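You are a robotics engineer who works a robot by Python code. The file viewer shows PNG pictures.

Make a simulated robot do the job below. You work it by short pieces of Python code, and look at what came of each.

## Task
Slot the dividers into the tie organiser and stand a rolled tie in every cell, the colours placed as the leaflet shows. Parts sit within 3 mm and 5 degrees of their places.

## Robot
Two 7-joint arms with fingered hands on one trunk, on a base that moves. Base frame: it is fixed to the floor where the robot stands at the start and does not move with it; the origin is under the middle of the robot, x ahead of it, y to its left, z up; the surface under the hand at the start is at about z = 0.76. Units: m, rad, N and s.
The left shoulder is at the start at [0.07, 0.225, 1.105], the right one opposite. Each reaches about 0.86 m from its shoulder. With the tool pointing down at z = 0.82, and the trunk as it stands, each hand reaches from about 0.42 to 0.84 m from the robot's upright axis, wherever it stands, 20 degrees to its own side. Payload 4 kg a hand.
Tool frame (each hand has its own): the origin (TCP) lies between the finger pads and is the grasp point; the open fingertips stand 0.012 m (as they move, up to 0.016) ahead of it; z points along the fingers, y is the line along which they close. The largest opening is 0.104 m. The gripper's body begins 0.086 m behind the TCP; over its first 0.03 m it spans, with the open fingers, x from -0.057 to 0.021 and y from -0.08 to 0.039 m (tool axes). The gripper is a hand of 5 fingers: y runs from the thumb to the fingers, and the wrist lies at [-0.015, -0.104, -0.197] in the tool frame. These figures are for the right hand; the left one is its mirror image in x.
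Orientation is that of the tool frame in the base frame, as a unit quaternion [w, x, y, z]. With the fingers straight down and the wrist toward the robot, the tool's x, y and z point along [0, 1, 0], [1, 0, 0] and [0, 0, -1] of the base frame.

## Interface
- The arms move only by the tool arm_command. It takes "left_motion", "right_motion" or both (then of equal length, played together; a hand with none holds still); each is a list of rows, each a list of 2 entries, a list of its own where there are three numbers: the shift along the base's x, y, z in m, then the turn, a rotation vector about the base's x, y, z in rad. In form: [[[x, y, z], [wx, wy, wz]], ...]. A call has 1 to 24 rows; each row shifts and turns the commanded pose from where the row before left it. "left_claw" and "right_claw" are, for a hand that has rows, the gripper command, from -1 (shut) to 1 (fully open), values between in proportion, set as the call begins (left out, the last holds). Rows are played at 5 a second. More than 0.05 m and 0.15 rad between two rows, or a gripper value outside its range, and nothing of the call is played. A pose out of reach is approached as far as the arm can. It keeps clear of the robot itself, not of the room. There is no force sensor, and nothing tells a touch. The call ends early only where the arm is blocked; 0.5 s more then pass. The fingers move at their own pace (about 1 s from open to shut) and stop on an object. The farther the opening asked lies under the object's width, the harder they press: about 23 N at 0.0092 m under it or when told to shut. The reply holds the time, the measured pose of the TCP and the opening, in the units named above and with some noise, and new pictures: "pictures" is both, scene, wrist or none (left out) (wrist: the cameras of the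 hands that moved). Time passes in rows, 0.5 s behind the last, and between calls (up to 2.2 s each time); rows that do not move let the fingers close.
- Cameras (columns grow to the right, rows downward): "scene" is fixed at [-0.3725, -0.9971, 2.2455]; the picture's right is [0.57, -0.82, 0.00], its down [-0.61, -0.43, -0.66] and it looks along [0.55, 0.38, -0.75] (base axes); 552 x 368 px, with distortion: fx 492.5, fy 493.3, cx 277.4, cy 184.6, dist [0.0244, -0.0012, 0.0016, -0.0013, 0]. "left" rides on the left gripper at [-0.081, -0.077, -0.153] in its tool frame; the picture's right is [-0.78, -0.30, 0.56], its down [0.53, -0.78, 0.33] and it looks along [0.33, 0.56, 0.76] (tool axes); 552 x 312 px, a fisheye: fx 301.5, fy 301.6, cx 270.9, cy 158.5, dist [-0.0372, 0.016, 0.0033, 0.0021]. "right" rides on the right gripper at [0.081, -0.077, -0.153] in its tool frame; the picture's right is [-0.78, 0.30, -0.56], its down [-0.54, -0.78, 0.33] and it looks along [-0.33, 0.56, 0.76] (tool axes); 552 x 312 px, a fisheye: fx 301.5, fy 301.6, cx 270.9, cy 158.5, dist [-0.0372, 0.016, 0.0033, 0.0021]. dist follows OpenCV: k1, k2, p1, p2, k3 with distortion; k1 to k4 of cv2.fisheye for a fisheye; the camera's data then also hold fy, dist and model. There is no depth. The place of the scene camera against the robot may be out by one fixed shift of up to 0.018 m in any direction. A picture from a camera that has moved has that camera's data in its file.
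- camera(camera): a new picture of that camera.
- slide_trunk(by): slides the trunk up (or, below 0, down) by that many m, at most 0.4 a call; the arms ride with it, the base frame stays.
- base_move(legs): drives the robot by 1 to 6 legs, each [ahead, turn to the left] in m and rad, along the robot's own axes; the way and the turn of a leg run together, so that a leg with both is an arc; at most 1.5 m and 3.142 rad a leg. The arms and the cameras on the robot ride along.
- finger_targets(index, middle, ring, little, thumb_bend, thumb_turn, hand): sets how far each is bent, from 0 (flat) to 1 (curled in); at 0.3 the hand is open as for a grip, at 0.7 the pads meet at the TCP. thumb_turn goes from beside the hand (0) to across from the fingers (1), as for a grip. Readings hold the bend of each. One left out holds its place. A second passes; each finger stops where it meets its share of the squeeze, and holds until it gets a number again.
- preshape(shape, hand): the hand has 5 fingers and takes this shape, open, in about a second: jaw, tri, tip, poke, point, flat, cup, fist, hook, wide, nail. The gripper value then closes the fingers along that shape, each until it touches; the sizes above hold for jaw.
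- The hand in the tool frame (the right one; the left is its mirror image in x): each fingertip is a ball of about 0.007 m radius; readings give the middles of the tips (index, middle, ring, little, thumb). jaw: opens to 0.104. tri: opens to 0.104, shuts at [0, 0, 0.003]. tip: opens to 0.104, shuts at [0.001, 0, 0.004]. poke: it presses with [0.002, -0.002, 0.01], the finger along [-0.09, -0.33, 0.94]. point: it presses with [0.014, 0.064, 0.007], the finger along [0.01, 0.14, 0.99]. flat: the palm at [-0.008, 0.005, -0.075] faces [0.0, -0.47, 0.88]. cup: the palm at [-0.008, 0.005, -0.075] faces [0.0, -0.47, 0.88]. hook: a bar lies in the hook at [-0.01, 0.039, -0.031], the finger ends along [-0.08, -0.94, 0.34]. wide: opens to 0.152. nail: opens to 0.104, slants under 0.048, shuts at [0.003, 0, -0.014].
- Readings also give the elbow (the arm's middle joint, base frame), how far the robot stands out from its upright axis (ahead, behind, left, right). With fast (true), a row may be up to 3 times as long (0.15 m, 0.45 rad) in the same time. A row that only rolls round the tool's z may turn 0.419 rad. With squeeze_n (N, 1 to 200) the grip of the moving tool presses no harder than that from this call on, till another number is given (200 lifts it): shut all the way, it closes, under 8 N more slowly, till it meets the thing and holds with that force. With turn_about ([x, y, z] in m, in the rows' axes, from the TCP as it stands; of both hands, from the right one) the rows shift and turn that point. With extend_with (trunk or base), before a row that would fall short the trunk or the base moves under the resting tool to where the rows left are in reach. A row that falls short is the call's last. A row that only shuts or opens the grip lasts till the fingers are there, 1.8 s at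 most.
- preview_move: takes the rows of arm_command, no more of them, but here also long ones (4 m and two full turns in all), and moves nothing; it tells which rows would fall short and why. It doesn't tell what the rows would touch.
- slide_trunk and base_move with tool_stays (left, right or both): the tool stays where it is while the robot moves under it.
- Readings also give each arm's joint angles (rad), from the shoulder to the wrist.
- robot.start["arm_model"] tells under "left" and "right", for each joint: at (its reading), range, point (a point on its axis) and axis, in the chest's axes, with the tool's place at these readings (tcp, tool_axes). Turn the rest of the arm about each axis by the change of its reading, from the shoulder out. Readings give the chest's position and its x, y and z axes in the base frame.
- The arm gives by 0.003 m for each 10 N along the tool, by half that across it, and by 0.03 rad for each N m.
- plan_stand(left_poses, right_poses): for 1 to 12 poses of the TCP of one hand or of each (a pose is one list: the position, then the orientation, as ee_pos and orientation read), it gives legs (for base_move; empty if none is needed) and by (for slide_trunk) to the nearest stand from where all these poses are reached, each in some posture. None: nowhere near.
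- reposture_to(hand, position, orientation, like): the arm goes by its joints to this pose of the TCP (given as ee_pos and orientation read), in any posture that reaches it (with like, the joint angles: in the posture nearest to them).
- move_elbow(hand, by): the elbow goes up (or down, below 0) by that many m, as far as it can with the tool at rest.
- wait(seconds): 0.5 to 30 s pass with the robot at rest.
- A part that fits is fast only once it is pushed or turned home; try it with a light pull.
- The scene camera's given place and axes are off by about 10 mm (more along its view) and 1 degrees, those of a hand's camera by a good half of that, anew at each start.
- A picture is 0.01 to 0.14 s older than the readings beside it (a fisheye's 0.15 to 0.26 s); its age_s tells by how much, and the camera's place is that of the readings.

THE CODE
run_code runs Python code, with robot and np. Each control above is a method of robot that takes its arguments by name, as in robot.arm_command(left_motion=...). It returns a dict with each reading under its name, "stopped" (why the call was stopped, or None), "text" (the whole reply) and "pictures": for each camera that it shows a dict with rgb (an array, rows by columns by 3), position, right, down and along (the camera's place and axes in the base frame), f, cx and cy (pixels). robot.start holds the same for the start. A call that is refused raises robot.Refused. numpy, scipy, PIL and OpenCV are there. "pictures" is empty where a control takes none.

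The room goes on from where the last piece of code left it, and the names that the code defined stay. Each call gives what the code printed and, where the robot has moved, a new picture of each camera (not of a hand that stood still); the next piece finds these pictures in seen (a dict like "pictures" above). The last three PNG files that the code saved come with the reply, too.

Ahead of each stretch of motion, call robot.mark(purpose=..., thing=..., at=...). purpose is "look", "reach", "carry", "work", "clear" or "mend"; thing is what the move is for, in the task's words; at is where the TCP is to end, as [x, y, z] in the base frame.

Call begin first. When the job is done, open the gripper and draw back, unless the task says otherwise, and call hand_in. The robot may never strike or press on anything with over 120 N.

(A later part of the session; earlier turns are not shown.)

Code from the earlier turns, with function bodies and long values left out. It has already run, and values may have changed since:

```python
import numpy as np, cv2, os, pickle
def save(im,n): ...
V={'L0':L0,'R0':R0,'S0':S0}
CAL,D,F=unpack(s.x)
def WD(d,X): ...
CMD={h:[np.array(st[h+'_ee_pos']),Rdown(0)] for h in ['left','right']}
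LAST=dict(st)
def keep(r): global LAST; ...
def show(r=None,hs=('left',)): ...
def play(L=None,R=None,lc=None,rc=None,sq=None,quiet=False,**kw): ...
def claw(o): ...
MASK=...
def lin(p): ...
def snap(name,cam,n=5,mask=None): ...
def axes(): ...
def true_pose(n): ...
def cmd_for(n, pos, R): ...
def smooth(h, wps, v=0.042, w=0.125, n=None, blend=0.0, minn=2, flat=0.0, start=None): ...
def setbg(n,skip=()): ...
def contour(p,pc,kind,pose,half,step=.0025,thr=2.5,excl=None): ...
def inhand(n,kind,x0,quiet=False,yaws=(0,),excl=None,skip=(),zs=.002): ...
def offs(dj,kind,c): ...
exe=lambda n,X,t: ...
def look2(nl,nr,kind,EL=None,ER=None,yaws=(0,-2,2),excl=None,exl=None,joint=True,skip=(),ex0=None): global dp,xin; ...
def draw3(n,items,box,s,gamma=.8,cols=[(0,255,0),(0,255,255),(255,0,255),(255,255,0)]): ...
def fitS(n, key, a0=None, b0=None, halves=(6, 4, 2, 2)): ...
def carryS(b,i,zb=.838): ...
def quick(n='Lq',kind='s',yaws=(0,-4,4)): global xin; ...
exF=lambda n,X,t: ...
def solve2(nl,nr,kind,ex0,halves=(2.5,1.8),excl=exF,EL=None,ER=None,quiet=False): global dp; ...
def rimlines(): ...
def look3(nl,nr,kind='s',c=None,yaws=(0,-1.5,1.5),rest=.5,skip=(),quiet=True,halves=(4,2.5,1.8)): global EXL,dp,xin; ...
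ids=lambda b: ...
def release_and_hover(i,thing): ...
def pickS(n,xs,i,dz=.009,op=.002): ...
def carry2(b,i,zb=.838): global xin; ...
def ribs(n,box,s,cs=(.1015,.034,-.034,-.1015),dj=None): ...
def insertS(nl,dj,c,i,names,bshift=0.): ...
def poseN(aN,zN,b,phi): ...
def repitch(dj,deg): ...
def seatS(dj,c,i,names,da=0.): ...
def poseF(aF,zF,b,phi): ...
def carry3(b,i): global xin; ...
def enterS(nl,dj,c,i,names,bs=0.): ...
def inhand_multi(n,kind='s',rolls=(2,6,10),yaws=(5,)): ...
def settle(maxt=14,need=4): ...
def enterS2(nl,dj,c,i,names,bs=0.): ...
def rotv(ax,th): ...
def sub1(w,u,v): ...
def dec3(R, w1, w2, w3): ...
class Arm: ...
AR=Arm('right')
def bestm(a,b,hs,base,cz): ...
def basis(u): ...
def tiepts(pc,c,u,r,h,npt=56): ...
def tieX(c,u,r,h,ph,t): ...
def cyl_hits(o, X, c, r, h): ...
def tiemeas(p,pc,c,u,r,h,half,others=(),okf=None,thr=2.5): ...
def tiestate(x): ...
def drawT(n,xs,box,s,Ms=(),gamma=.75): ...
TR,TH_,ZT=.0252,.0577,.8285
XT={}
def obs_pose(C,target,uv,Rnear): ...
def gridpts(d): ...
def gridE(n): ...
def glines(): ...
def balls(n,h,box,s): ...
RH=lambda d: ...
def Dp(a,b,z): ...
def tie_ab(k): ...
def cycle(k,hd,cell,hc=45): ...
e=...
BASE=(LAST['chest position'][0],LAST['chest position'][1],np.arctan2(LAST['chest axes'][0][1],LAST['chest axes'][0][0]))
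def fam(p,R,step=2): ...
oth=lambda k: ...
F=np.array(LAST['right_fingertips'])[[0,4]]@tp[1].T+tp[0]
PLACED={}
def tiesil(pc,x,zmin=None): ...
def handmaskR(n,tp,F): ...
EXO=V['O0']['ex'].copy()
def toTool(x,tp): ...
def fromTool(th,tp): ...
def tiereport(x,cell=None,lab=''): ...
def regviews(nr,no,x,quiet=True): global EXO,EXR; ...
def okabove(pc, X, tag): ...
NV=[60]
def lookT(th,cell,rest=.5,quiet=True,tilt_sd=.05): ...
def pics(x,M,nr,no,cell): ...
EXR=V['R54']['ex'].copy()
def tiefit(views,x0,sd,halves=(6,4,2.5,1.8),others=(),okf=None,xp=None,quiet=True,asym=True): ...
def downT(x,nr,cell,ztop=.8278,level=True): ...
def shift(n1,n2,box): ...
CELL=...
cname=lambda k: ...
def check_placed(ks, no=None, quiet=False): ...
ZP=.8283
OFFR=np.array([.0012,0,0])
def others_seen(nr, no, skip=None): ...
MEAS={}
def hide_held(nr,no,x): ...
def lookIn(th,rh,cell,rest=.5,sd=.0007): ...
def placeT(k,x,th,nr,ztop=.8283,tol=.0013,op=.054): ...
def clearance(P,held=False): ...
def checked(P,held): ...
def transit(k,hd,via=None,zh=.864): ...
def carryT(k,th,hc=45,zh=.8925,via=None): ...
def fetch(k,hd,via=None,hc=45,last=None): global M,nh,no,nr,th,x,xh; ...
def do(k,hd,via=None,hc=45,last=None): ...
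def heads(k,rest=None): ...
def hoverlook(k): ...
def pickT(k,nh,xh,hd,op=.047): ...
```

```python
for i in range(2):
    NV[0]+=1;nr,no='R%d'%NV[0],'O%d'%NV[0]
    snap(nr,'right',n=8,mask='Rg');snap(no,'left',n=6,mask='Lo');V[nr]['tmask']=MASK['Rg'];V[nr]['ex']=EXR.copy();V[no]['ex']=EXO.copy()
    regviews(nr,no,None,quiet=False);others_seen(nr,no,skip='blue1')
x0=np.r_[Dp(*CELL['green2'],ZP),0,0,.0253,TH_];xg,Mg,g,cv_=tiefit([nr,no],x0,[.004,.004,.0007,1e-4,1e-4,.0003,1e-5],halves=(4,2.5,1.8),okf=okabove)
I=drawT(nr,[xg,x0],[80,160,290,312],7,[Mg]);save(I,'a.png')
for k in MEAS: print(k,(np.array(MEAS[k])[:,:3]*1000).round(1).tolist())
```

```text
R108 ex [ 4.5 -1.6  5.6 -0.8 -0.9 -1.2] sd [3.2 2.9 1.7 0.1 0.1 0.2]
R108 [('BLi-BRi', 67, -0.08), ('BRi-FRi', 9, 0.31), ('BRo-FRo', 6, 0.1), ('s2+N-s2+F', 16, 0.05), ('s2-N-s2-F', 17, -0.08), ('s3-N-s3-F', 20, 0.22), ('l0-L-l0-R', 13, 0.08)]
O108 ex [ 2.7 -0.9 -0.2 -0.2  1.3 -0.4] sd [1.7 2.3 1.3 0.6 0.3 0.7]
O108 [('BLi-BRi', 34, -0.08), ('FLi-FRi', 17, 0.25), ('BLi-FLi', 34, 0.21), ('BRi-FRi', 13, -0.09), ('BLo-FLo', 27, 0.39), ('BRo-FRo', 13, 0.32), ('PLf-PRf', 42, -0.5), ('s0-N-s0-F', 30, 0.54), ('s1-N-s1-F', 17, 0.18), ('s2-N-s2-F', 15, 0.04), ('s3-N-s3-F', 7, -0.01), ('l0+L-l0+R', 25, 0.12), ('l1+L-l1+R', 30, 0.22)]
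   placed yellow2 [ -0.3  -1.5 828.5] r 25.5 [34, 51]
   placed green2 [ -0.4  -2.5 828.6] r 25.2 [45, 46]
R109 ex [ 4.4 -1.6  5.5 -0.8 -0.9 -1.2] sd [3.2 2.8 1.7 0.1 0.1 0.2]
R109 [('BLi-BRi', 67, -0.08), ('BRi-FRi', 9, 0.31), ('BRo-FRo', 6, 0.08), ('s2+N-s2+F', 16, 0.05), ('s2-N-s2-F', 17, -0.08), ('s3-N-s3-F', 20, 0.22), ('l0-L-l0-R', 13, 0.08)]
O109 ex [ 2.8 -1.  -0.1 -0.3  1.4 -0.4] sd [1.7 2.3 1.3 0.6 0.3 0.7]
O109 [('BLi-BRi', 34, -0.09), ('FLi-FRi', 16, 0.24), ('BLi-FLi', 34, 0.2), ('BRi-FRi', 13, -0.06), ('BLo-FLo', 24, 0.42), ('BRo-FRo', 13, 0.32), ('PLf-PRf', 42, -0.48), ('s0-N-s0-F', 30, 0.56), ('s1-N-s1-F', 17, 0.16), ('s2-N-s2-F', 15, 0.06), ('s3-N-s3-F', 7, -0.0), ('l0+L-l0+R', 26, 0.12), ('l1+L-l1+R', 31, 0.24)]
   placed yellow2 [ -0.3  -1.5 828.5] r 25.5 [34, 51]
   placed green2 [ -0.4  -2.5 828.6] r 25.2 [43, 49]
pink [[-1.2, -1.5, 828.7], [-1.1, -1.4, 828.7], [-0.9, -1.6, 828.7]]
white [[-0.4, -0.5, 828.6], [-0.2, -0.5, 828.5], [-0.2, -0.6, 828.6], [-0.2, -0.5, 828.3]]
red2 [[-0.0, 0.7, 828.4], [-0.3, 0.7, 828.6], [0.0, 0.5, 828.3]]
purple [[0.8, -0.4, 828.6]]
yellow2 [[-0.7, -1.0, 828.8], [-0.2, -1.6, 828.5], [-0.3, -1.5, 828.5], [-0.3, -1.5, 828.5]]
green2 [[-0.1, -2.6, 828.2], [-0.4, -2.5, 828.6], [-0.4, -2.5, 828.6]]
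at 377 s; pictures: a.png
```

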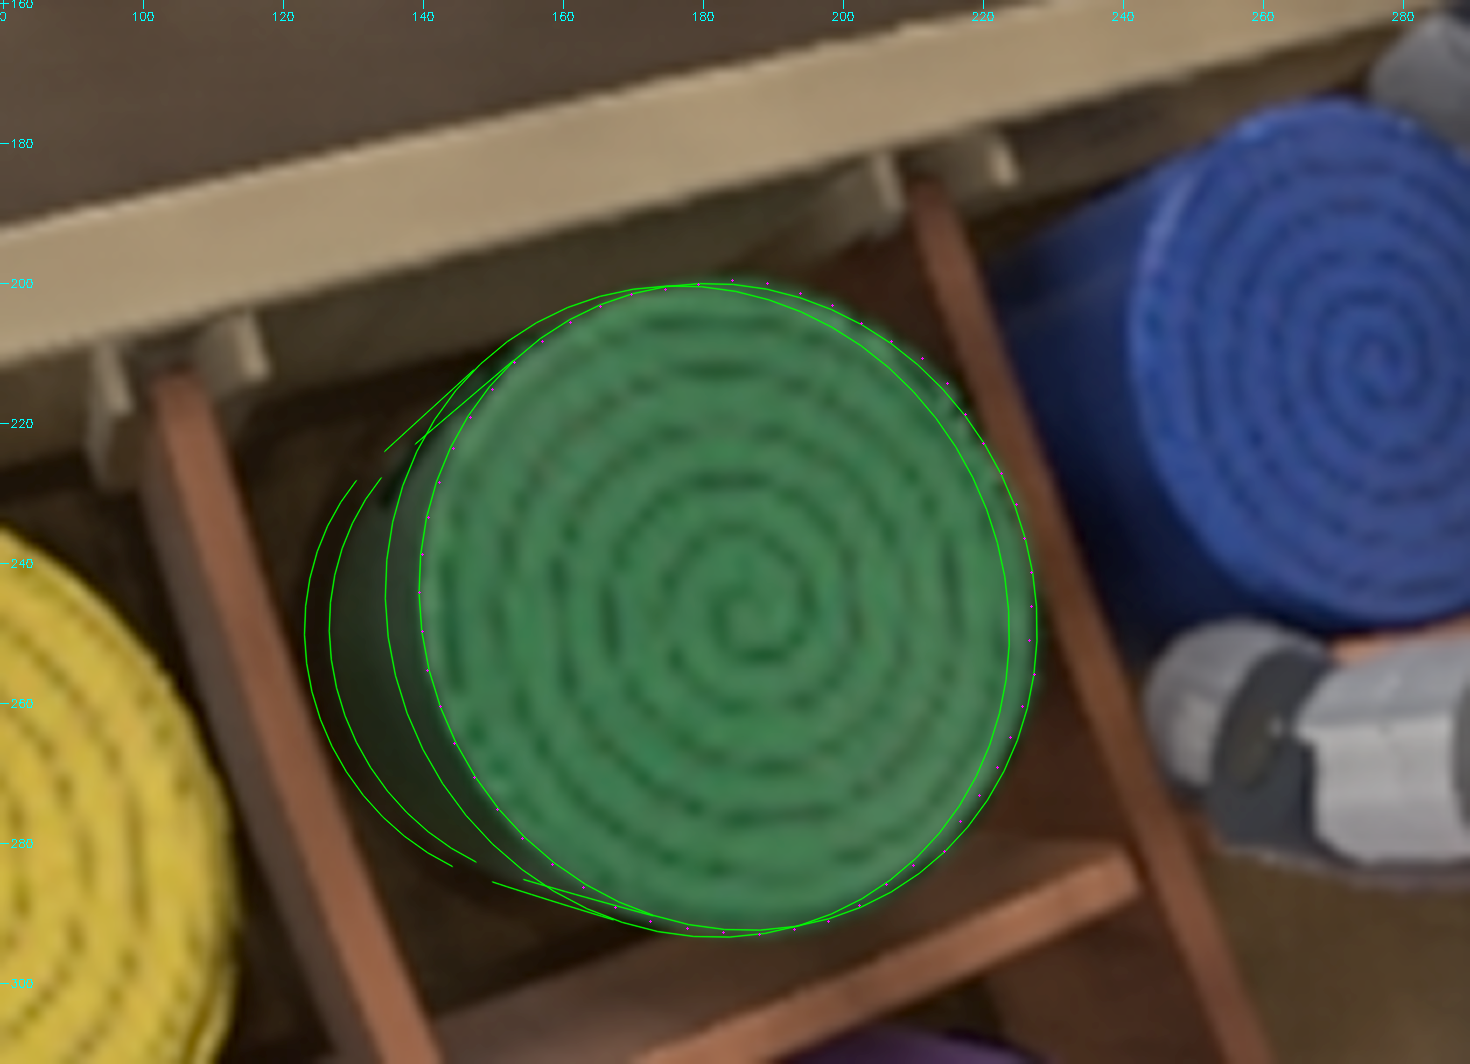

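```python
ZGT=.8272
def pickT(k,nh,xh,hd,op=.047):
    want=np.r_[xh[:2],ZGT];pg,Rg=cmd_for(nh,want,RH(hd));pg=want+.3*(pg-want)
    play(R=smooth('right',[(pg,Rg)],n=5),rc=claw(.064))
    NV[0]+=1;n='R%d'%NV[0];snap(n,'right',n=5,mask='Rg');V[n]['tmask']=MASK['Rg'];V[n]['ex']=np.r_[0,0,0,0,0,.0009]
    x,M,g,cv_=tiefit([n],np.r_[xh[:3],0,0,xh[5:]],[.004,.004,1e-4,1e-4,1e-4,.0002,.0003],others=oth(k),halves=(4,2.5,1.8))
    t0=toTool(x,true_pose(n))[0];print('before closing',(t0*1000).round(1),g)
    if .0014<abs(t0[0])<.006 and g[0]>30:
        pg=pg+Rg[:,0]*t0[0];play(R=[(pg,Rg)])
    play(R=[(pg,Rg)],rc=claw(op),sq=200)
    F=np.array(LAST['right_fingertips'])*1000;print('tips',F[0],F[4],'sep',round(F[0][1]-F[4][1],1))
    NV[0]+=1;n='R%d'%NV[0];snap(n,'right',n=3,mask='Rg');V[n]['tmask']=MASK['Rg'];V[n]['ex']=np.r_[0,0,0,0,0,.0009]
    x,M,g,cv_=tiefit([n],np.r_[xh[:3],0,0,xh[5:]],[.004,.004,1e-4,.01,.01,.0002,.0003],others=oth(k),halves=(4,2.5,1.8))
    th=toTool(x,true_pose(n));print('in hand',(th[0]*1000).round(1),g)
    ok=59<F[0][1]-F[4][1]<67 and abs(th[0][0])<.004 and -.0055<th[0][2]<.0016
    return th,ok,(n,x,M)
do('black1',15,hc=45,last='blue1')
```

```text
rows 13 clear of leaflet, left hand (np.float64(0.072), np.float64(0.195)) every row is in reach
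right D [ 0.041  -0.3379  0.8634] err mm [-0.  -0.  -0.6] rot mrad [ 1. -4. -0.] open 0.0551 q [ 1.01  1.77 -1.25  1.71  1.71 -0.68 -0.1 ] stopped None t 380.1
   placed blue1 [0.8 0.1] r 25.3 [53]
black1 vs map [-1.2 -0.6  0. ] r,h [25.5 57.5] [55] dz 0.5
right D [ 0.0396 -0.3401  0.8279] err mm [-0.4 -1.6  0.9] rot mrad [ 3. -2. -3.] open 0.0647 q [ 0.96  1.74 -1.31  1.69  1.71 -0.58 -0.12] stopped None t 382.0
before closing [1.  0.3 0.8] [46]
right D [ 0.0395 -0.3394  0.8274] err mm [-0.4 -0.9  0.4] rot mrad [-2.  2.  0.] open 0.0461 q [ 0.96  1.74 -1.31  1.69  1.7  -0.58 -0.11] stopped None t 383.3
tips [-0.5 29.   4.3] [ -0.1 -32.4   2.8] sep 61.4
in hand [ 0.9 -0.8  0.8] [43]
  rows 17 clear of leaflet, left hand (np.float64(0.131), np.float64(0.054)) every row is in reach
right D [0.0008 0.1346 0.8931] err mm [ 0.2 -0.9  0.6] rot mrad [ 1. -3. -3.] open 0.0465 q [ 1.2   0.78 -1.18  2.06  0.99 -1.29  0.68] stopped None t 387.4
tie top [ -1.2  -1.4 893.2] bottom [  0.4  -1.6 835.8] tilt 1.6
  in hand [ 1.6 -2.   0.7] [ 1.4 -0.9] r,h [25.3 57.4] good [51, 75] exR [3.2 3.7 7.2 0.6 0.2 0.4] exO [ 1.8 -1.   0.2 -0.   1.9 -0.4]
[-0.0004, 0.0298, 0.0041] [0.0007, -0.0337, 0.0031]
right D [0.0008 0.1359 0.828 ] err mm [-1.  -0.9  0.4] rot mrad [ 2. -5. -1.] open 0.0465 q [ 1.1   0.78 -1.25  2.    0.89 -1.16  0.68] stopped None t 389.5
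rigid top [ -0.5   0.5 828.6] bottom [ -0.4   0.5 771.1] tilt 0.1
fit   top [ -0.3   0.7 828.5] bottom [ -0.1   0.8 771.1] tilt 0.1
  in hand [ 1.6 -1.6  0.8] good [21, 23] exR [ 4.   4.7  4.7 -0.3  1.2  0.1]
right D [0.0006 0.1357 0.8284] err mm [-1.2 -1.   0.8] rot mrad [-1. -6. -3.] open 0.0523 q [ 1.1   0.78 -1.25  2.    0.89 -1.16  0.68] stopped None t 391.3
tips [ 0.  31.2  3. ] [ -0.3 -36.2   2.9] sep 67.4
rigid top [ -0.7   0.2 828.7] bottom [ -0.6   0.2 771.3] tilt 0.2
fit   top [ -0.    0.4 828.3] bottom [  0.2   0.4 770.9] tilt 0.2
  in hand [ 1.2 -1.4  1.2] good [21, 28] exR [ 2.5  3.9  4.9 -0.4  1.2  0. ]
released True
at 391 s; pictures: scene, right, b.png, c.png, a.png
```

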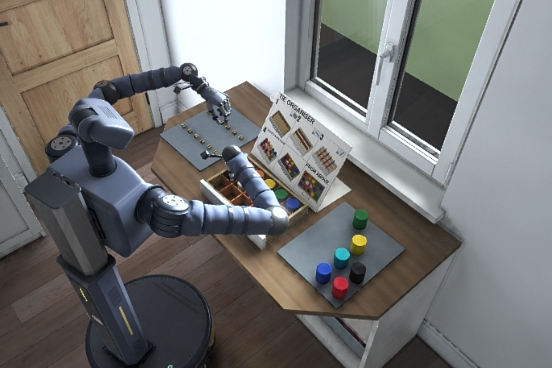

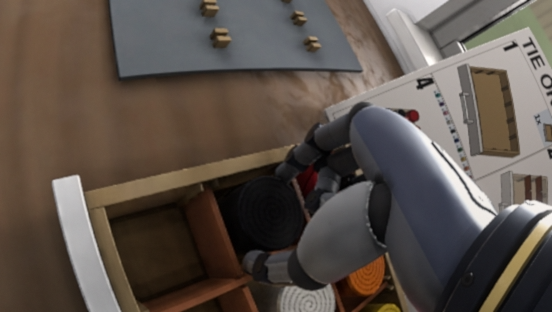

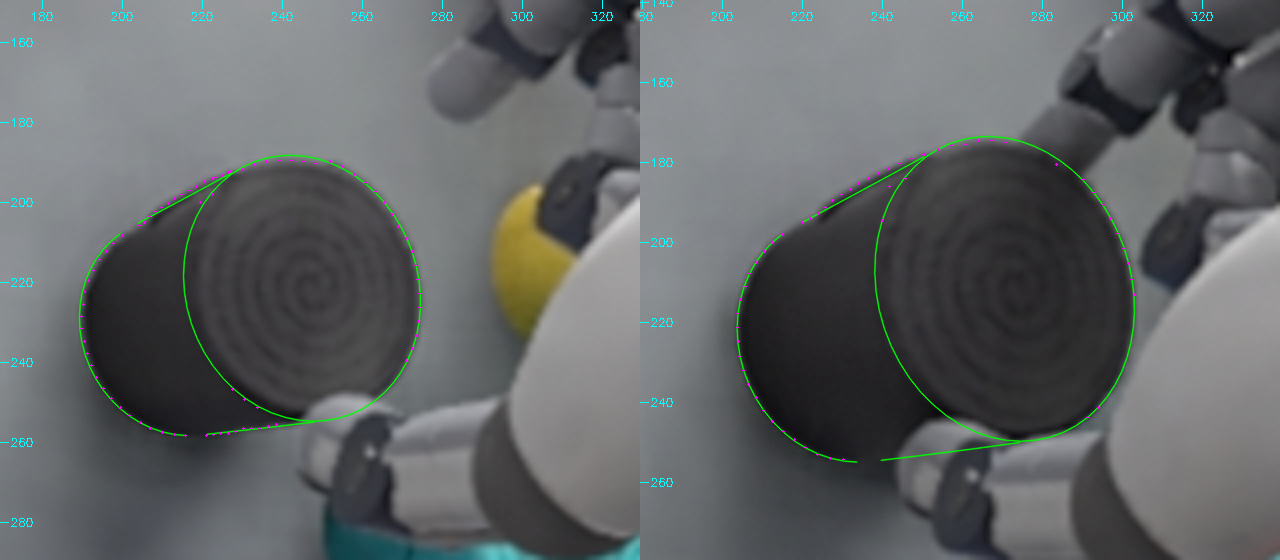

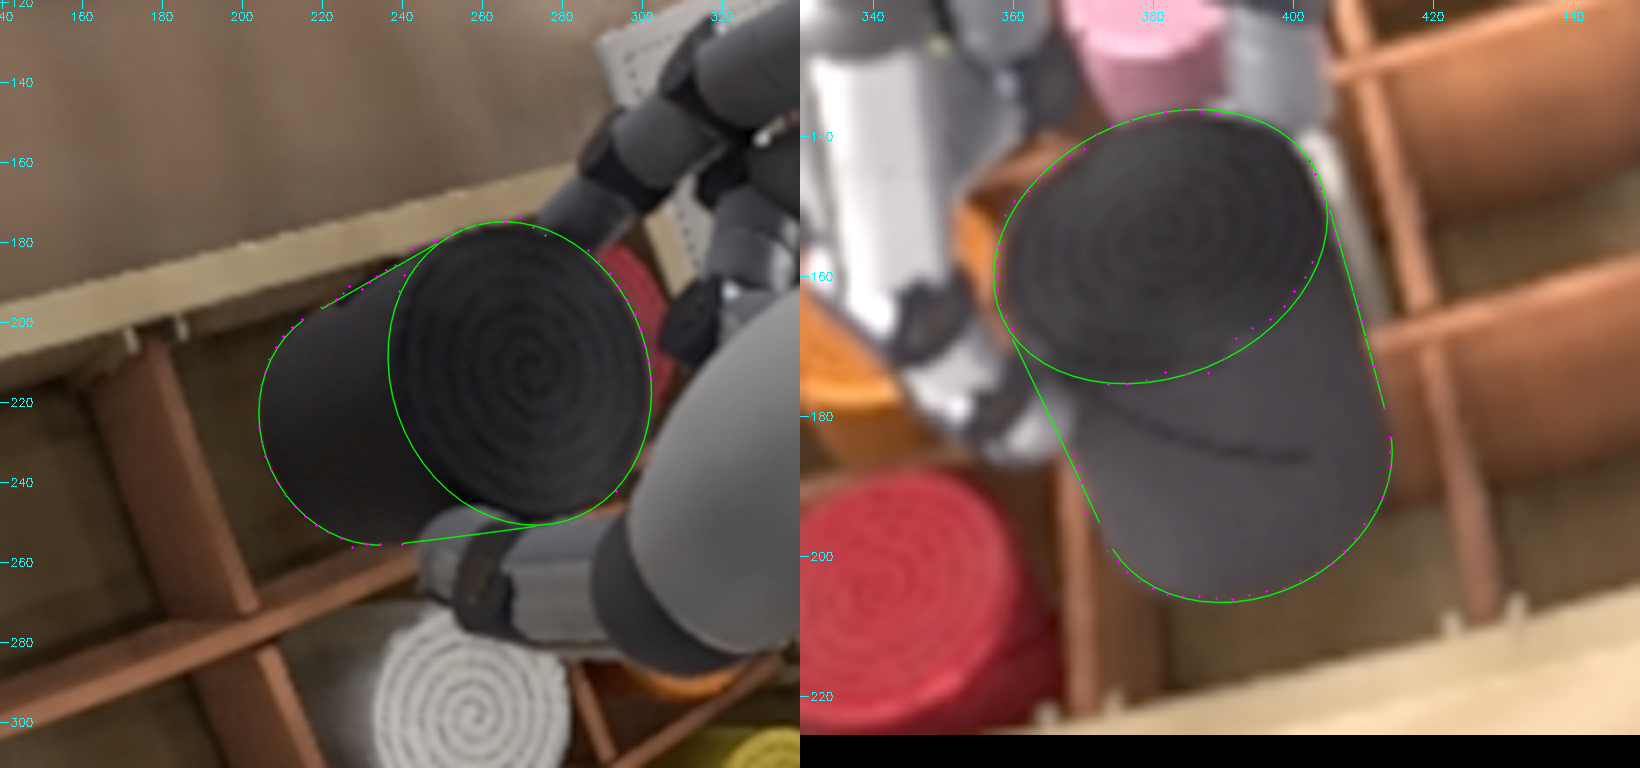

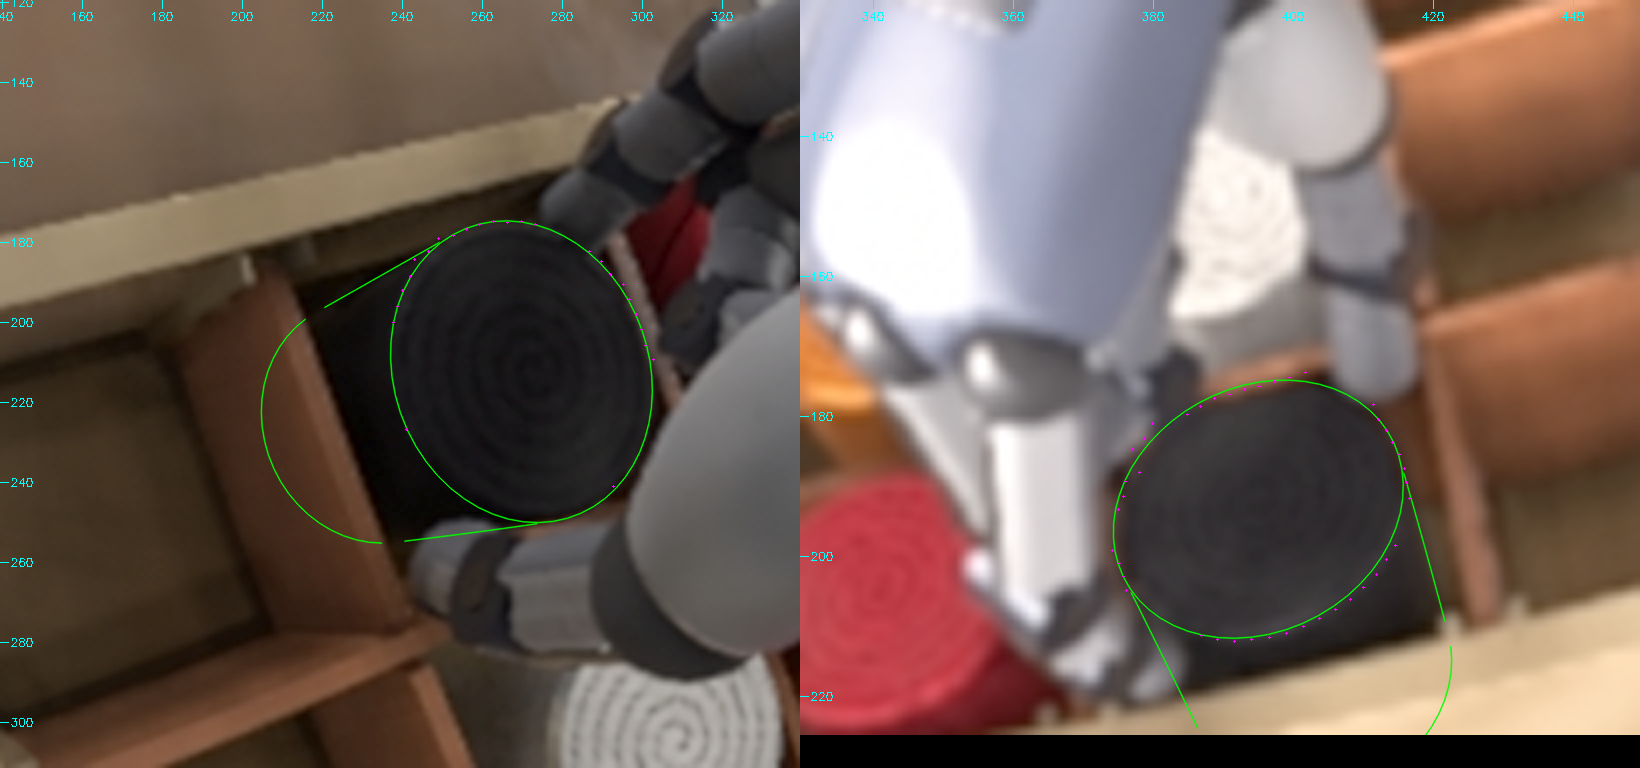

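```python
k='green2';PLACED[k]=np.r_[Dp(CELL[k][0]-.0004,CELL[k][1]-.0025,ZP),0,0,.0253,TH_]
c0,R0=CMD['right'];R=RH(43);THG=np.array([0,-.0018,.0008]);tgt=PLACED[k][:3]-R@THG-np.r_[OFFR[:2],0]
P=smooth('right',[(c0+[0,0,.045],R0),(tgt+[0,0,.045],R),(tgt+[0,0,.015],R)],v=.043,w=.14,blend=.5,flat=.3);checked(P,False)
robot.mark(purpose='mend',thing=cname(k),at=tgt.tolist())
play(R=P);keep(robot.wait(seconds=.5))
def lookfree(k):
    NV[0]+=1;nr,no='R%d'%NV[0],'O%d'%NV[0]
    snap(nr,'right',n=6,mask='Rg');snap(no,'left',n=5,mask='Lo');V[nr]['tmask']=MASK['Rg'];V[nr]['ex']=EXR.copy();V[no]['ex']=EXO.copy()
    regviews(nr,no,None)
    x,M,g,cv_=tiefit([nr,no],PLACED[k],[.003,.003,.0005,1e-4,1e-4,.0003,1e-5],halves=(3,2,1.8),okf=okabove)
    th=toTool(x,true_pose(nr));print(k,((WD(D,[x[:3]])[0]-np.r_[CELL[k],0])*1000).round(1),'in tool',(th[0]*1000).round(1),g)
    return x,th,M,nr,no
x,th,M,nr,no=lookfree(k);pics(x,M,nr,no,CELL[k]);others_seen(nr,no);check_placed(['black1'])
print(LAST['right_fingertips'][0],LAST['right_fingertips'][4])
```

```text
rows 9 clear of leaflet, left hand (np.float64(0.08), np.float64(0.066)) every row is in reach
right D [ 0.0689 -0.0705  0.8444] err mm [ 0.9 -1.4  0.3] rot mrad [-6.  1. -0.] open 0.0555 q [ 1.02  1.26 -1.13  1.87  1.33 -0.9   0.1 ] stopped None t 393.5
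green2 [ -0.8  -2.5 828.4] in tool [ 0.9 -2.4 16. ] [40, 43]
   placed pink [ -1.   -1.6 828.7] r 25.4 [50, 40]
   placed white [ -0.3  -0.5 828.6] r 25.4 [44, 47]
   placed purple [  0.6  -0.6 828.4] r 25.3 [46, 50]
   placed yellow2 [ -0.5  -1.1 828.7] r 25.4 [41, 49]
   placed green2 [ -0.8  -2.5 828.4] r 25.5 [40, 40]
   placed orange [ -1.2  -0.9 828.4] r 25.4 [52, 52]
   placed black1 [-0.5  0.6] r 25.5 [41]
[-0.0001, 0.0351, 0.0041] [0.0002, -0.0352, 0.0035]
at 394 s; pictures: scene, right, a.png
```

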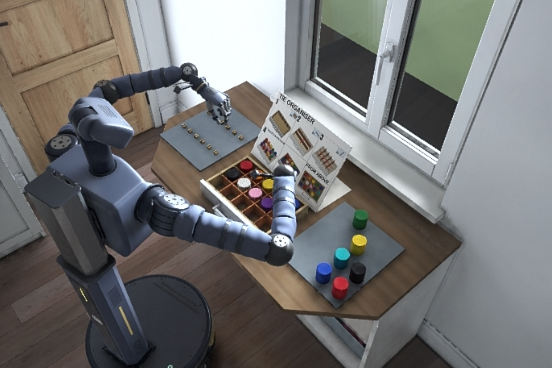

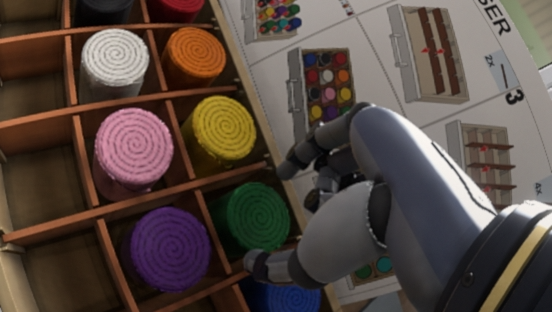

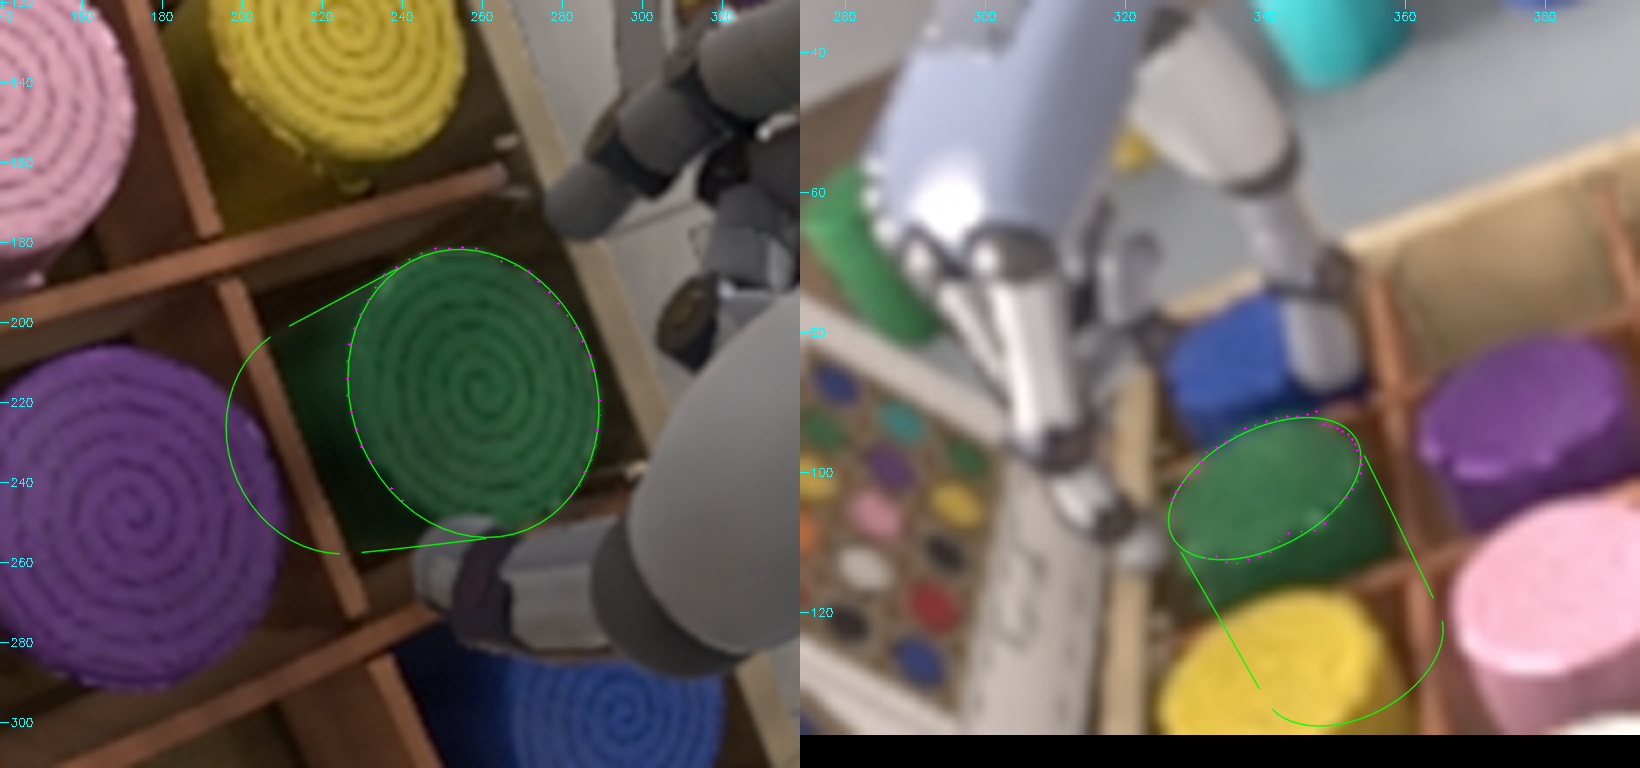

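```python
c0,R0=CMD['right'];g0=c0+R0@(th[0]-np.array([0,-.0006,.0003]))
play(R=smooth('right',[(g0,R0)],n=3))
x,th,M,nr,no=lookfree(k)
assert abs(th[0][0])<.003 and th[0][2]<.002
play(R=[(g0,R0)],rc=claw(.047))
F=np.array(LAST['right_fingertips'])*1000;print('tips',F[0],F[4],'sep',round(F[0][1]-F[4][1],1))
x,th,M,nr,no=lookfree(k)
e=Dp(*CELL[k],0)-x[:3];e[2]=0;print((np.array(axes())@e*1000).round(1))
if np.linalg.norm(e)<.005:
    play(R=[(g0+.5*e+[0,0,.002],R0),(g0+e+[0,0,.002],R0),(g0+e,R0)])
    x,M,nr,no=lookIn(th,x[5:].copy(),CELL[k],sd=.0012)
pics(x,M,nr,no,CELL[k])
```

```text
right D [ 0.0664 -0.0711  0.8301] err mm [ 0.3 -1.2  1.7] rot mrad [-6.  1. -0.] open 0.0558 q [ 1.    1.25 -1.14  1.87  1.31 -0.87  0.1 ] stopped None t 394.9
green2 [ -1.1  -2.2 828.6] in tool [-0.2 -1.5  3.5] [32, 37]
Traceback (most recent call last):
  File "code171", line 5, in <module>
    assert abs(th[0][0])<.003 and th[0][2]<.002
           ^^^^^^^^^^^^^^^^^^^^^^^^^^^^^^^^^^^^
AssertionError
at 395 s; pictures: scene, right
```

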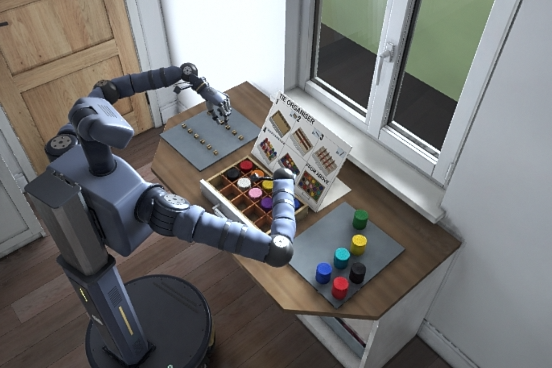

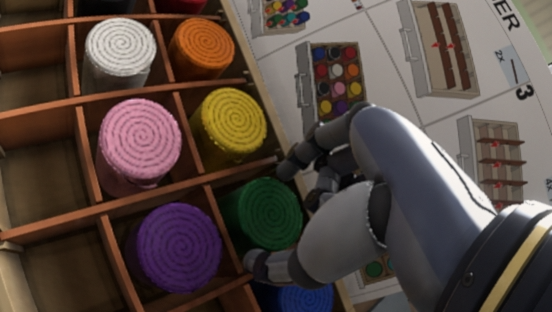

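```python
r=keep(robot.wait(seconds=.5));show(r,['right']);print(LAST['right_fingertips'][0],LAST['right_fingertips'][4])
x,th,M,nr,no=lookfree(k);pics(x,M,nr,no,CELL[k]);print(WD(D,[true_pose(nr)[0]]),WD(D,[CMD['right'][0]]))
```

```text
right D [ 0.0664 -0.0712  0.8301] err mm [ 0.3 -1.3  1.7] rot mrad [-9.  1. -0.] open 0.0549 q [ 1.    1.25 -1.14  1.87  1.3  -0.87  0.11] stopped None t 395.4
[-0.0001, 0.0351, 0.0041] [0.0002, -0.0352, 0.0035]
green2 [ -1.1  -2.1 828.6] in tool [-0.5 -0.8  1.3] [32, 42]
[[ 0.0671 -0.069   0.8299]] [[ 0.0658 -0.07    0.8284]]
at 395 s; pictures: scene, a.png
```

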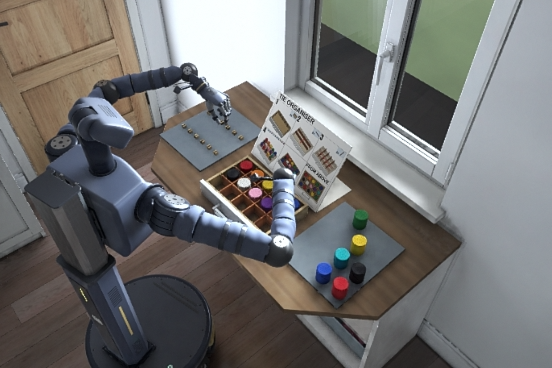

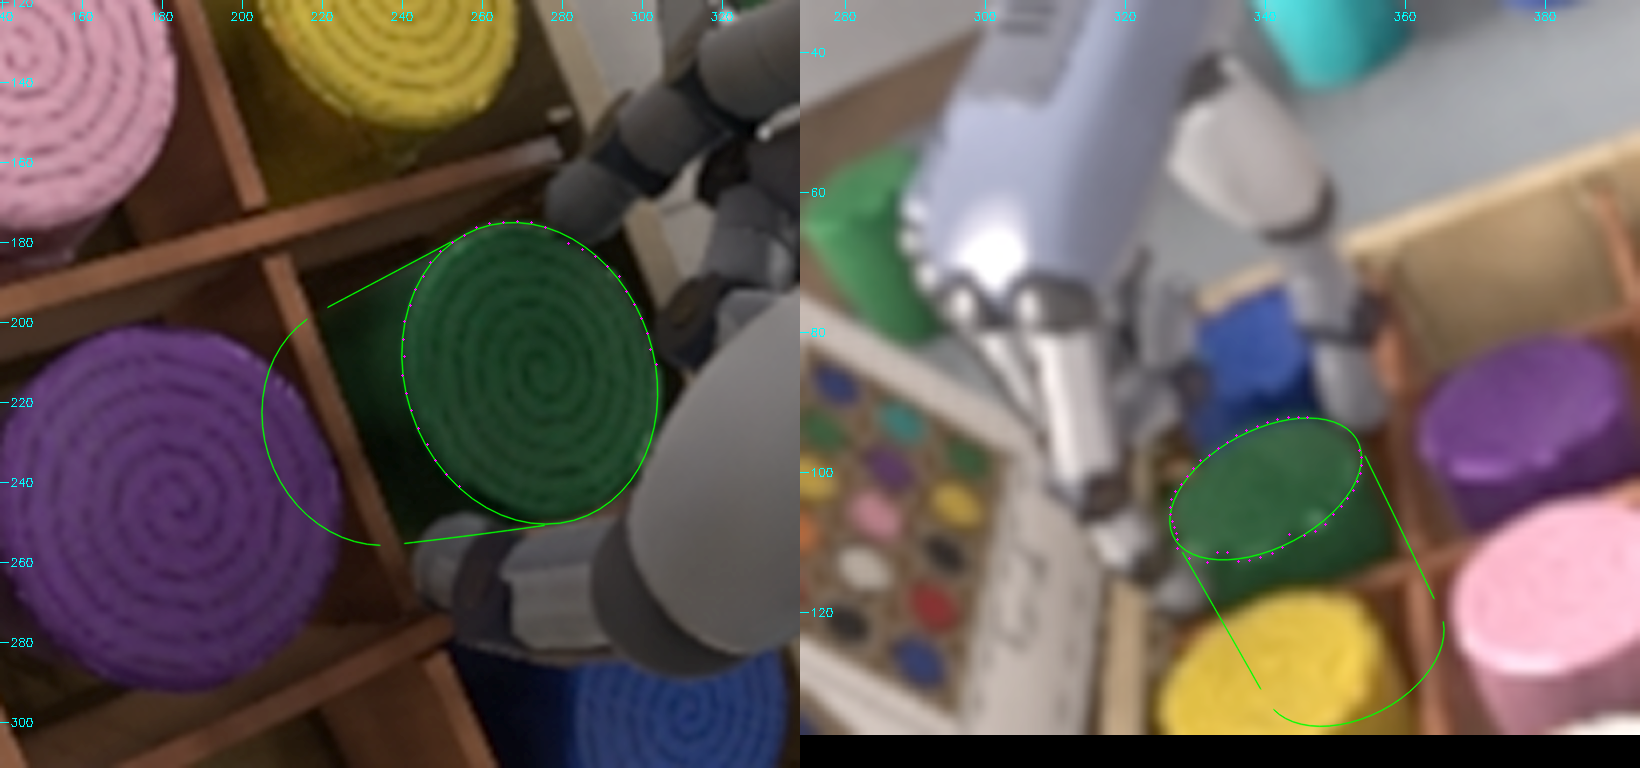

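```python
g0=g0+[0,0,-.001]
play(R=[(g0,R0)],rc=claw(.047))
F=np.array(LAST['right_fingertips'])*1000;print('tips',F[0],F[4],'sep',round(F[0][1]-F[4][1],1))
x,th,M,nr,no=lookfree(k)
e=Dp(*CELL[k],0)-x[:3];e[2]=0;print((np.array(axes())@e*1000).round(1))
if np.linalg.norm(e)<.006:
    play(R=[(g0+.5*e+[0,0,.002],R0),(g0+e+[0,0,.002],R0),(g0+e,R0)])
    x,M,nr,no=lookIn(th,x[5:].copy(),CELL[k],sd=.0012)
pics(x,M,nr,no,CELL[k])
```

```text
right D [ 0.0661 -0.0707  0.8285] err mm [ 0.1 -0.8  1.1] rot mrad [-9.  1. -0.] open 0.0479 q [ 0.99  1.25 -1.14  1.87  1.3  -0.87  0.1 ] stopped None t 396.1
tips [ 0.  31.1  3.7] [ -0.9 -32.2   4.1] sep 63.3
green2 [ -1.8  -2.5 828.6] in tool [-0.  -1.8 -0.2] [30, 35]
[1.8 2.5 0. ]
right D [ 0.0674 -0.0689  0.8286] err mm [-0.5 -1.4  1.2] rot mrad [-7. -0. -0.] open 0.0477 q [ 0.99  1.24 -1.14  1.87  1.3  -0.87  0.11] stopped None t 397.4
rigid top [ -0.7  -0.2 828.7] bottom [ -0.7  -0.3 771. ] tilt 0.1
fit   top [ -0.6  -0.3 828.7] bottom [ -0.7  -0.5 771. ] tilt 0.1
  in hand [-0.2 -1.9 -0.3] good [28, 31] exR [5.9 2.6 6.6 0.1 1.6 0.9]
at 398 s; pictures: scene, right, a.png
```

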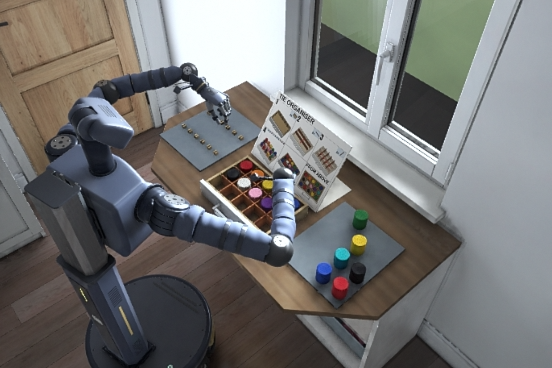

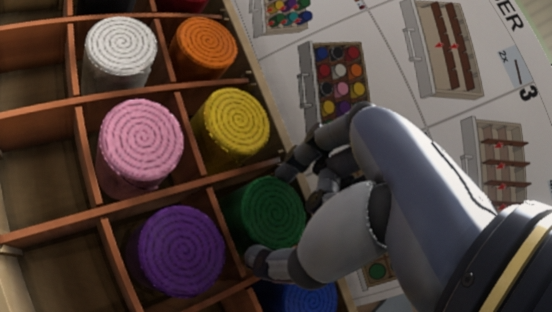

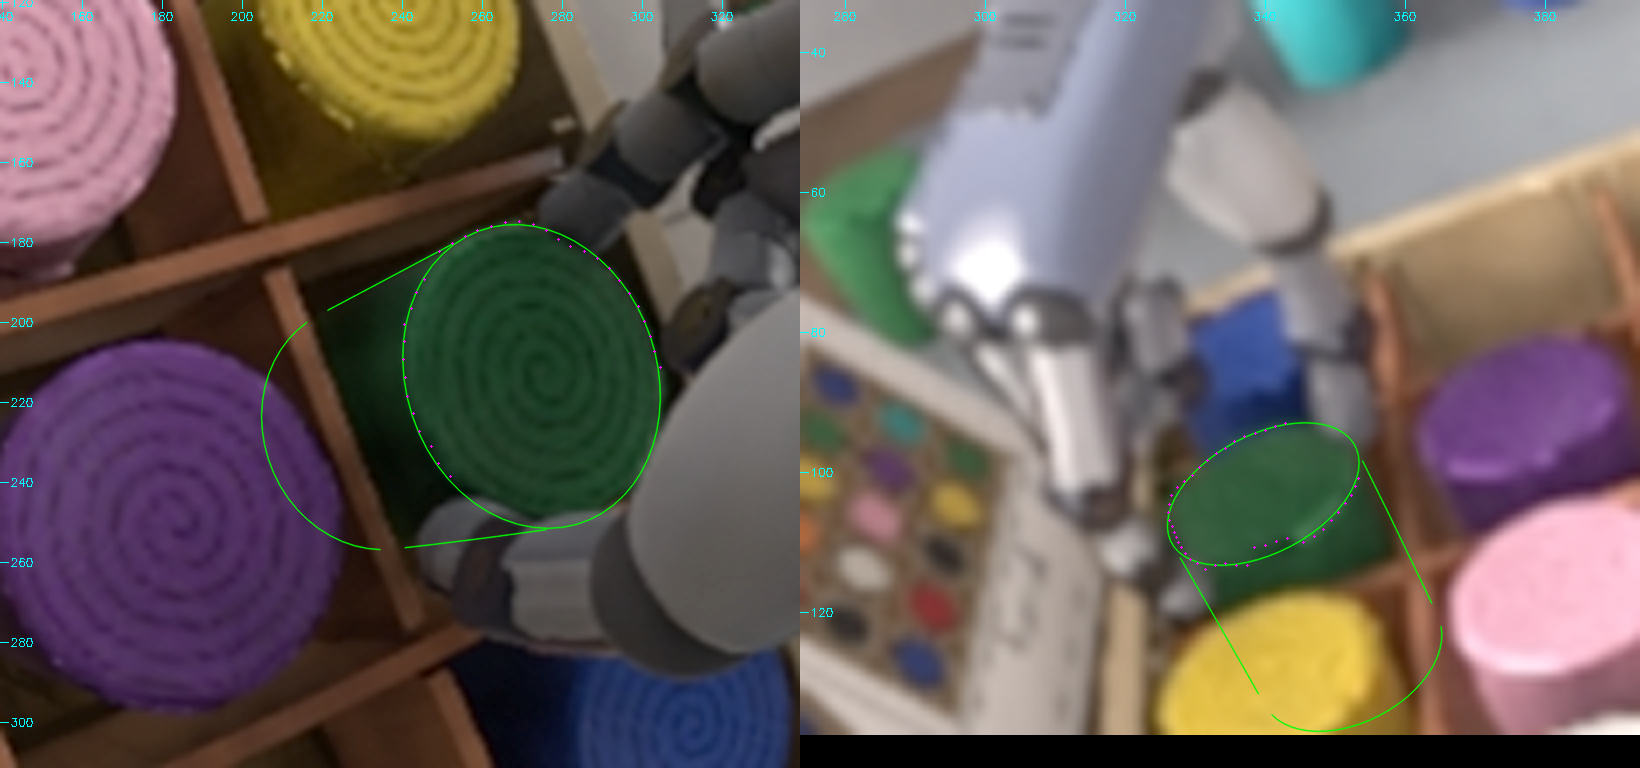

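```python
c0,R0=CMD['right'];robot.mark(purpose='clear',thing=cname(k),at=(c0+[0,0,.05]).tolist())
play(R=[(c0,R0)],rc=claw(.054))
F=np.array(LAST['right_fingertips'])*1000;print('tips',F[0],F[4],'sep',round(F[0][1]-F[4][1],1));PLACED['green2']=x.copy();MEAS['green2']=[]
assert F[0][1]-F[4][1]>65.5
do('teal',-30,hc=-45,last='green2')
```

```text
right D [ 0.0684 -0.0687  0.8283] err mm [ 0.5 -1.4  0.9] rot mrad [-7. -0. -0.] open 0.0522 q [ 0.99  1.25 -1.14  1.87  1.3  -0.87  0.11] stopped None t 399.1
tips [ 1.4 32.1  2.8] [ -0.3 -34.3   3.4] sep 66.4
  rows 15 clear of leaflet, left hand (np.float64(0.075), np.float64(0.241)) every row is in reach
right D [ 0.0394 -0.4153  0.8645] err mm [-1.8 -1.   0.5] rot mrad [-2.  5.  2.] open 0.056 q [ 0.92  1.78 -1.17  1.73  1.11 -0.88  0.99] stopped None t 402.6
   placed green2 [-0.3 -1.4] r 25.3 [49]
teal vs map [-0.7  1.  -0. ] r,h [25.4 57.5] [79] dz 0.5
right D [ 0.0404 -0.4116  0.8282] err mm [0.3 1.  1.2] rot mrad [-1. -2.  5.] open 0.065 q [ 0.87  1.75 -1.24  1.72  1.02 -0.79  1.09] stopped None t 404.5
before closing [-1.2  0.3  0.5] [59]
right D [ 0.0406 -0.4118  0.8277] err mm [0.4 0.8 0.7] rot mrad [-0.  1.  2.] open 0.0459 q [ 0.87  1.75 -1.24  1.72  1.02 -0.79  1.09] stopped None t 405.8
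tips [ 0.2 29.4  3.9] [ -0.3 -31.6   2.7] sep 61.0
in hand [-0.9 -1.2  0.1] [62]
  rows 12 clear of leaflet, left hand (np.float64(0.147), np.float64(0.202)) every row is in reach
right D [ 0.0006 -0.1382  0.8936] err mm [-0.5 -1.8  1.1] rot mrad [1. 4. 4.] open 0.0458 q [ 1.08  1.21 -1.07  2.24  0.84 -1.94  1.84] stopped None t 408.6
tie top [ -1.    2.8 898.1] bottom [  0.7   1.2 840.2] tilt 2.3
  in hand [ 2.5 -5.7 -5.9] [ 0.  -2.5] r,h [24.9 58. ] good [21, 15] exR [ 3.3 -1.8  4.3  1.2 -1.  -1.1] exO [ 2.9 -1.6 -0.1 -0.4  1.6 -0.1]
   placed pink [ -0.8  -1.6 828.6] r 25.6 [43, 49]
   placed purple [  0.9  -0.8 828.6] r 25.4 [43, 52]
   placed yellow2 [ -0.5  -1.5 828.6] r 25.5 [48, 48]
   placed green2 [ -0.1  -1.2 828.5] r 25.2 [37, 48]
   placed blue1 [  0.7   0.5 828.5] r 25.2 [41, 51]
[0.0002, 0.0304, 0.0044] [-0.0003, -0.032, 0.0027]
STOP at hover
at 409 s; pictures: scene, right, b.png, a.png
```

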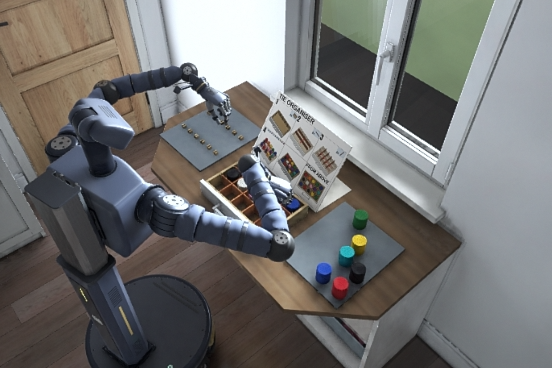

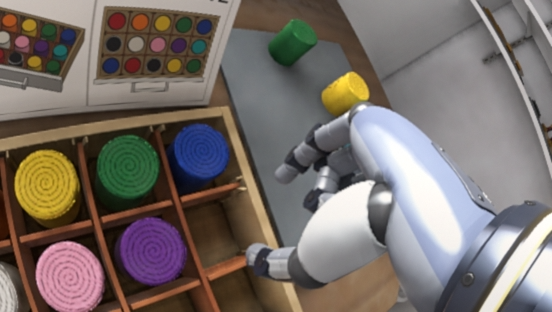

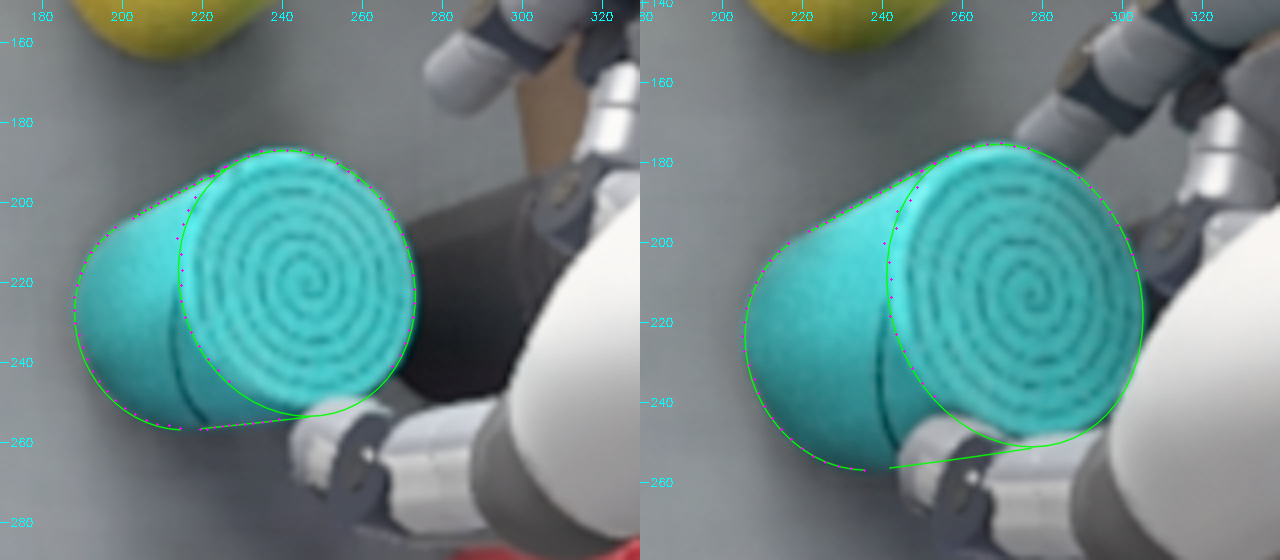

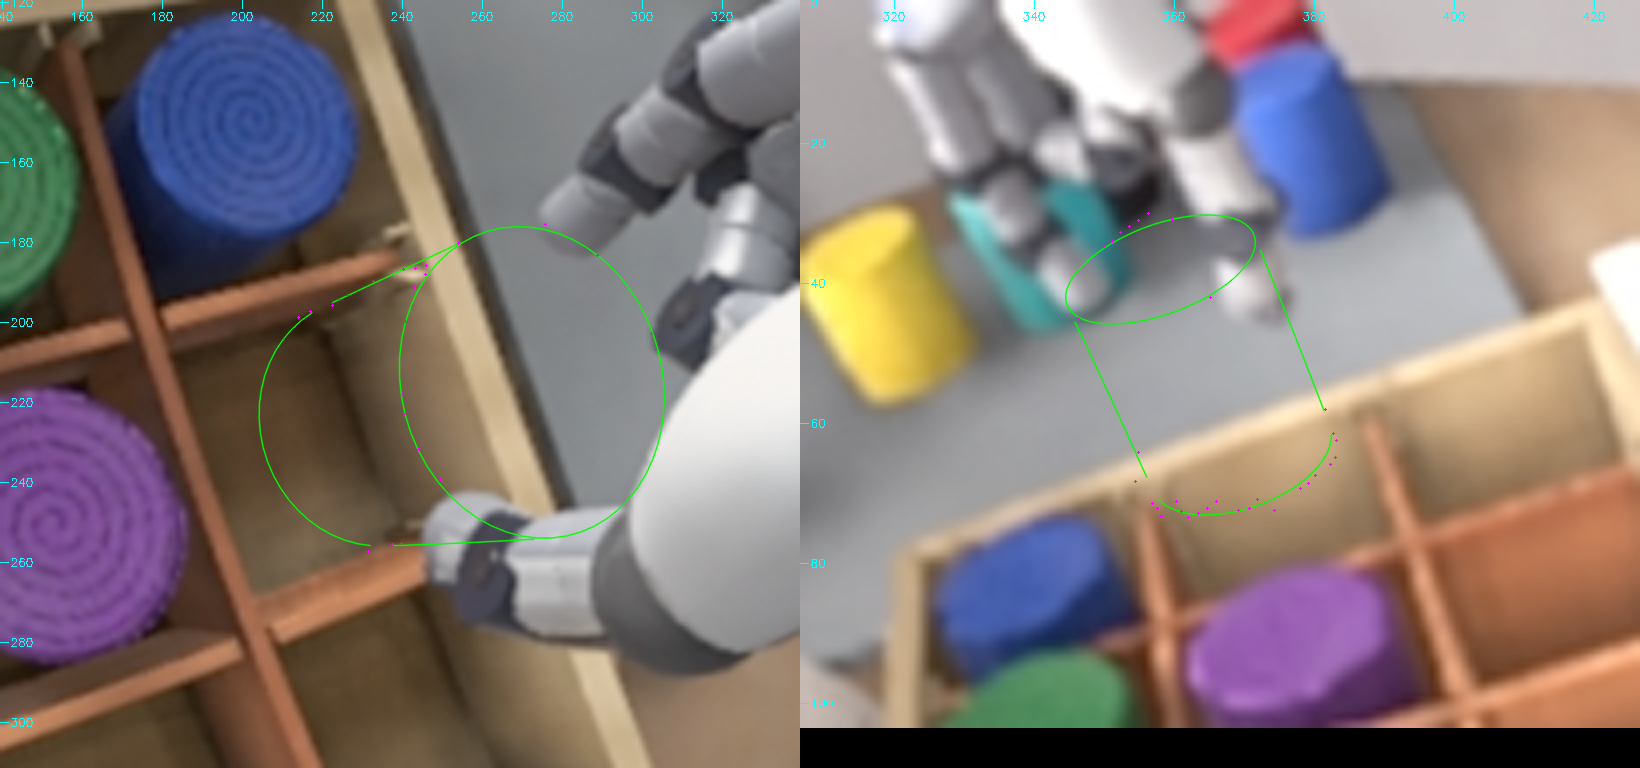

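```python
NV[0]+=1;ns='S%d'%NV[0];snap(ns,'scene',n=6)
print([n for n in V if V[n].get('cam')=='scene'][-6:], [ (n,V[n].get('ex')) for n in V if V[n].get('cam')=='scene'][-3:])
A=drawT(ns,[XT[j] for j in ['teal','yellow1','black2','blue2','red1']],[305,225,385,305],10)
B_=drawT(no,[XT[j] for j in ['teal','yellow1','black2','blue2','red1']],[300,0,400,80],10)
save(np.hstack([A,B_]),'a.png')
```

```text
['S0', 'S1', 'S2', 'S3', 'S4', 'S128'] [('S3', None), ('S4', array([0., 0., 0., 0., 0., 0.])), ('S128', None)]
at 409 s; pictures: a.png
```

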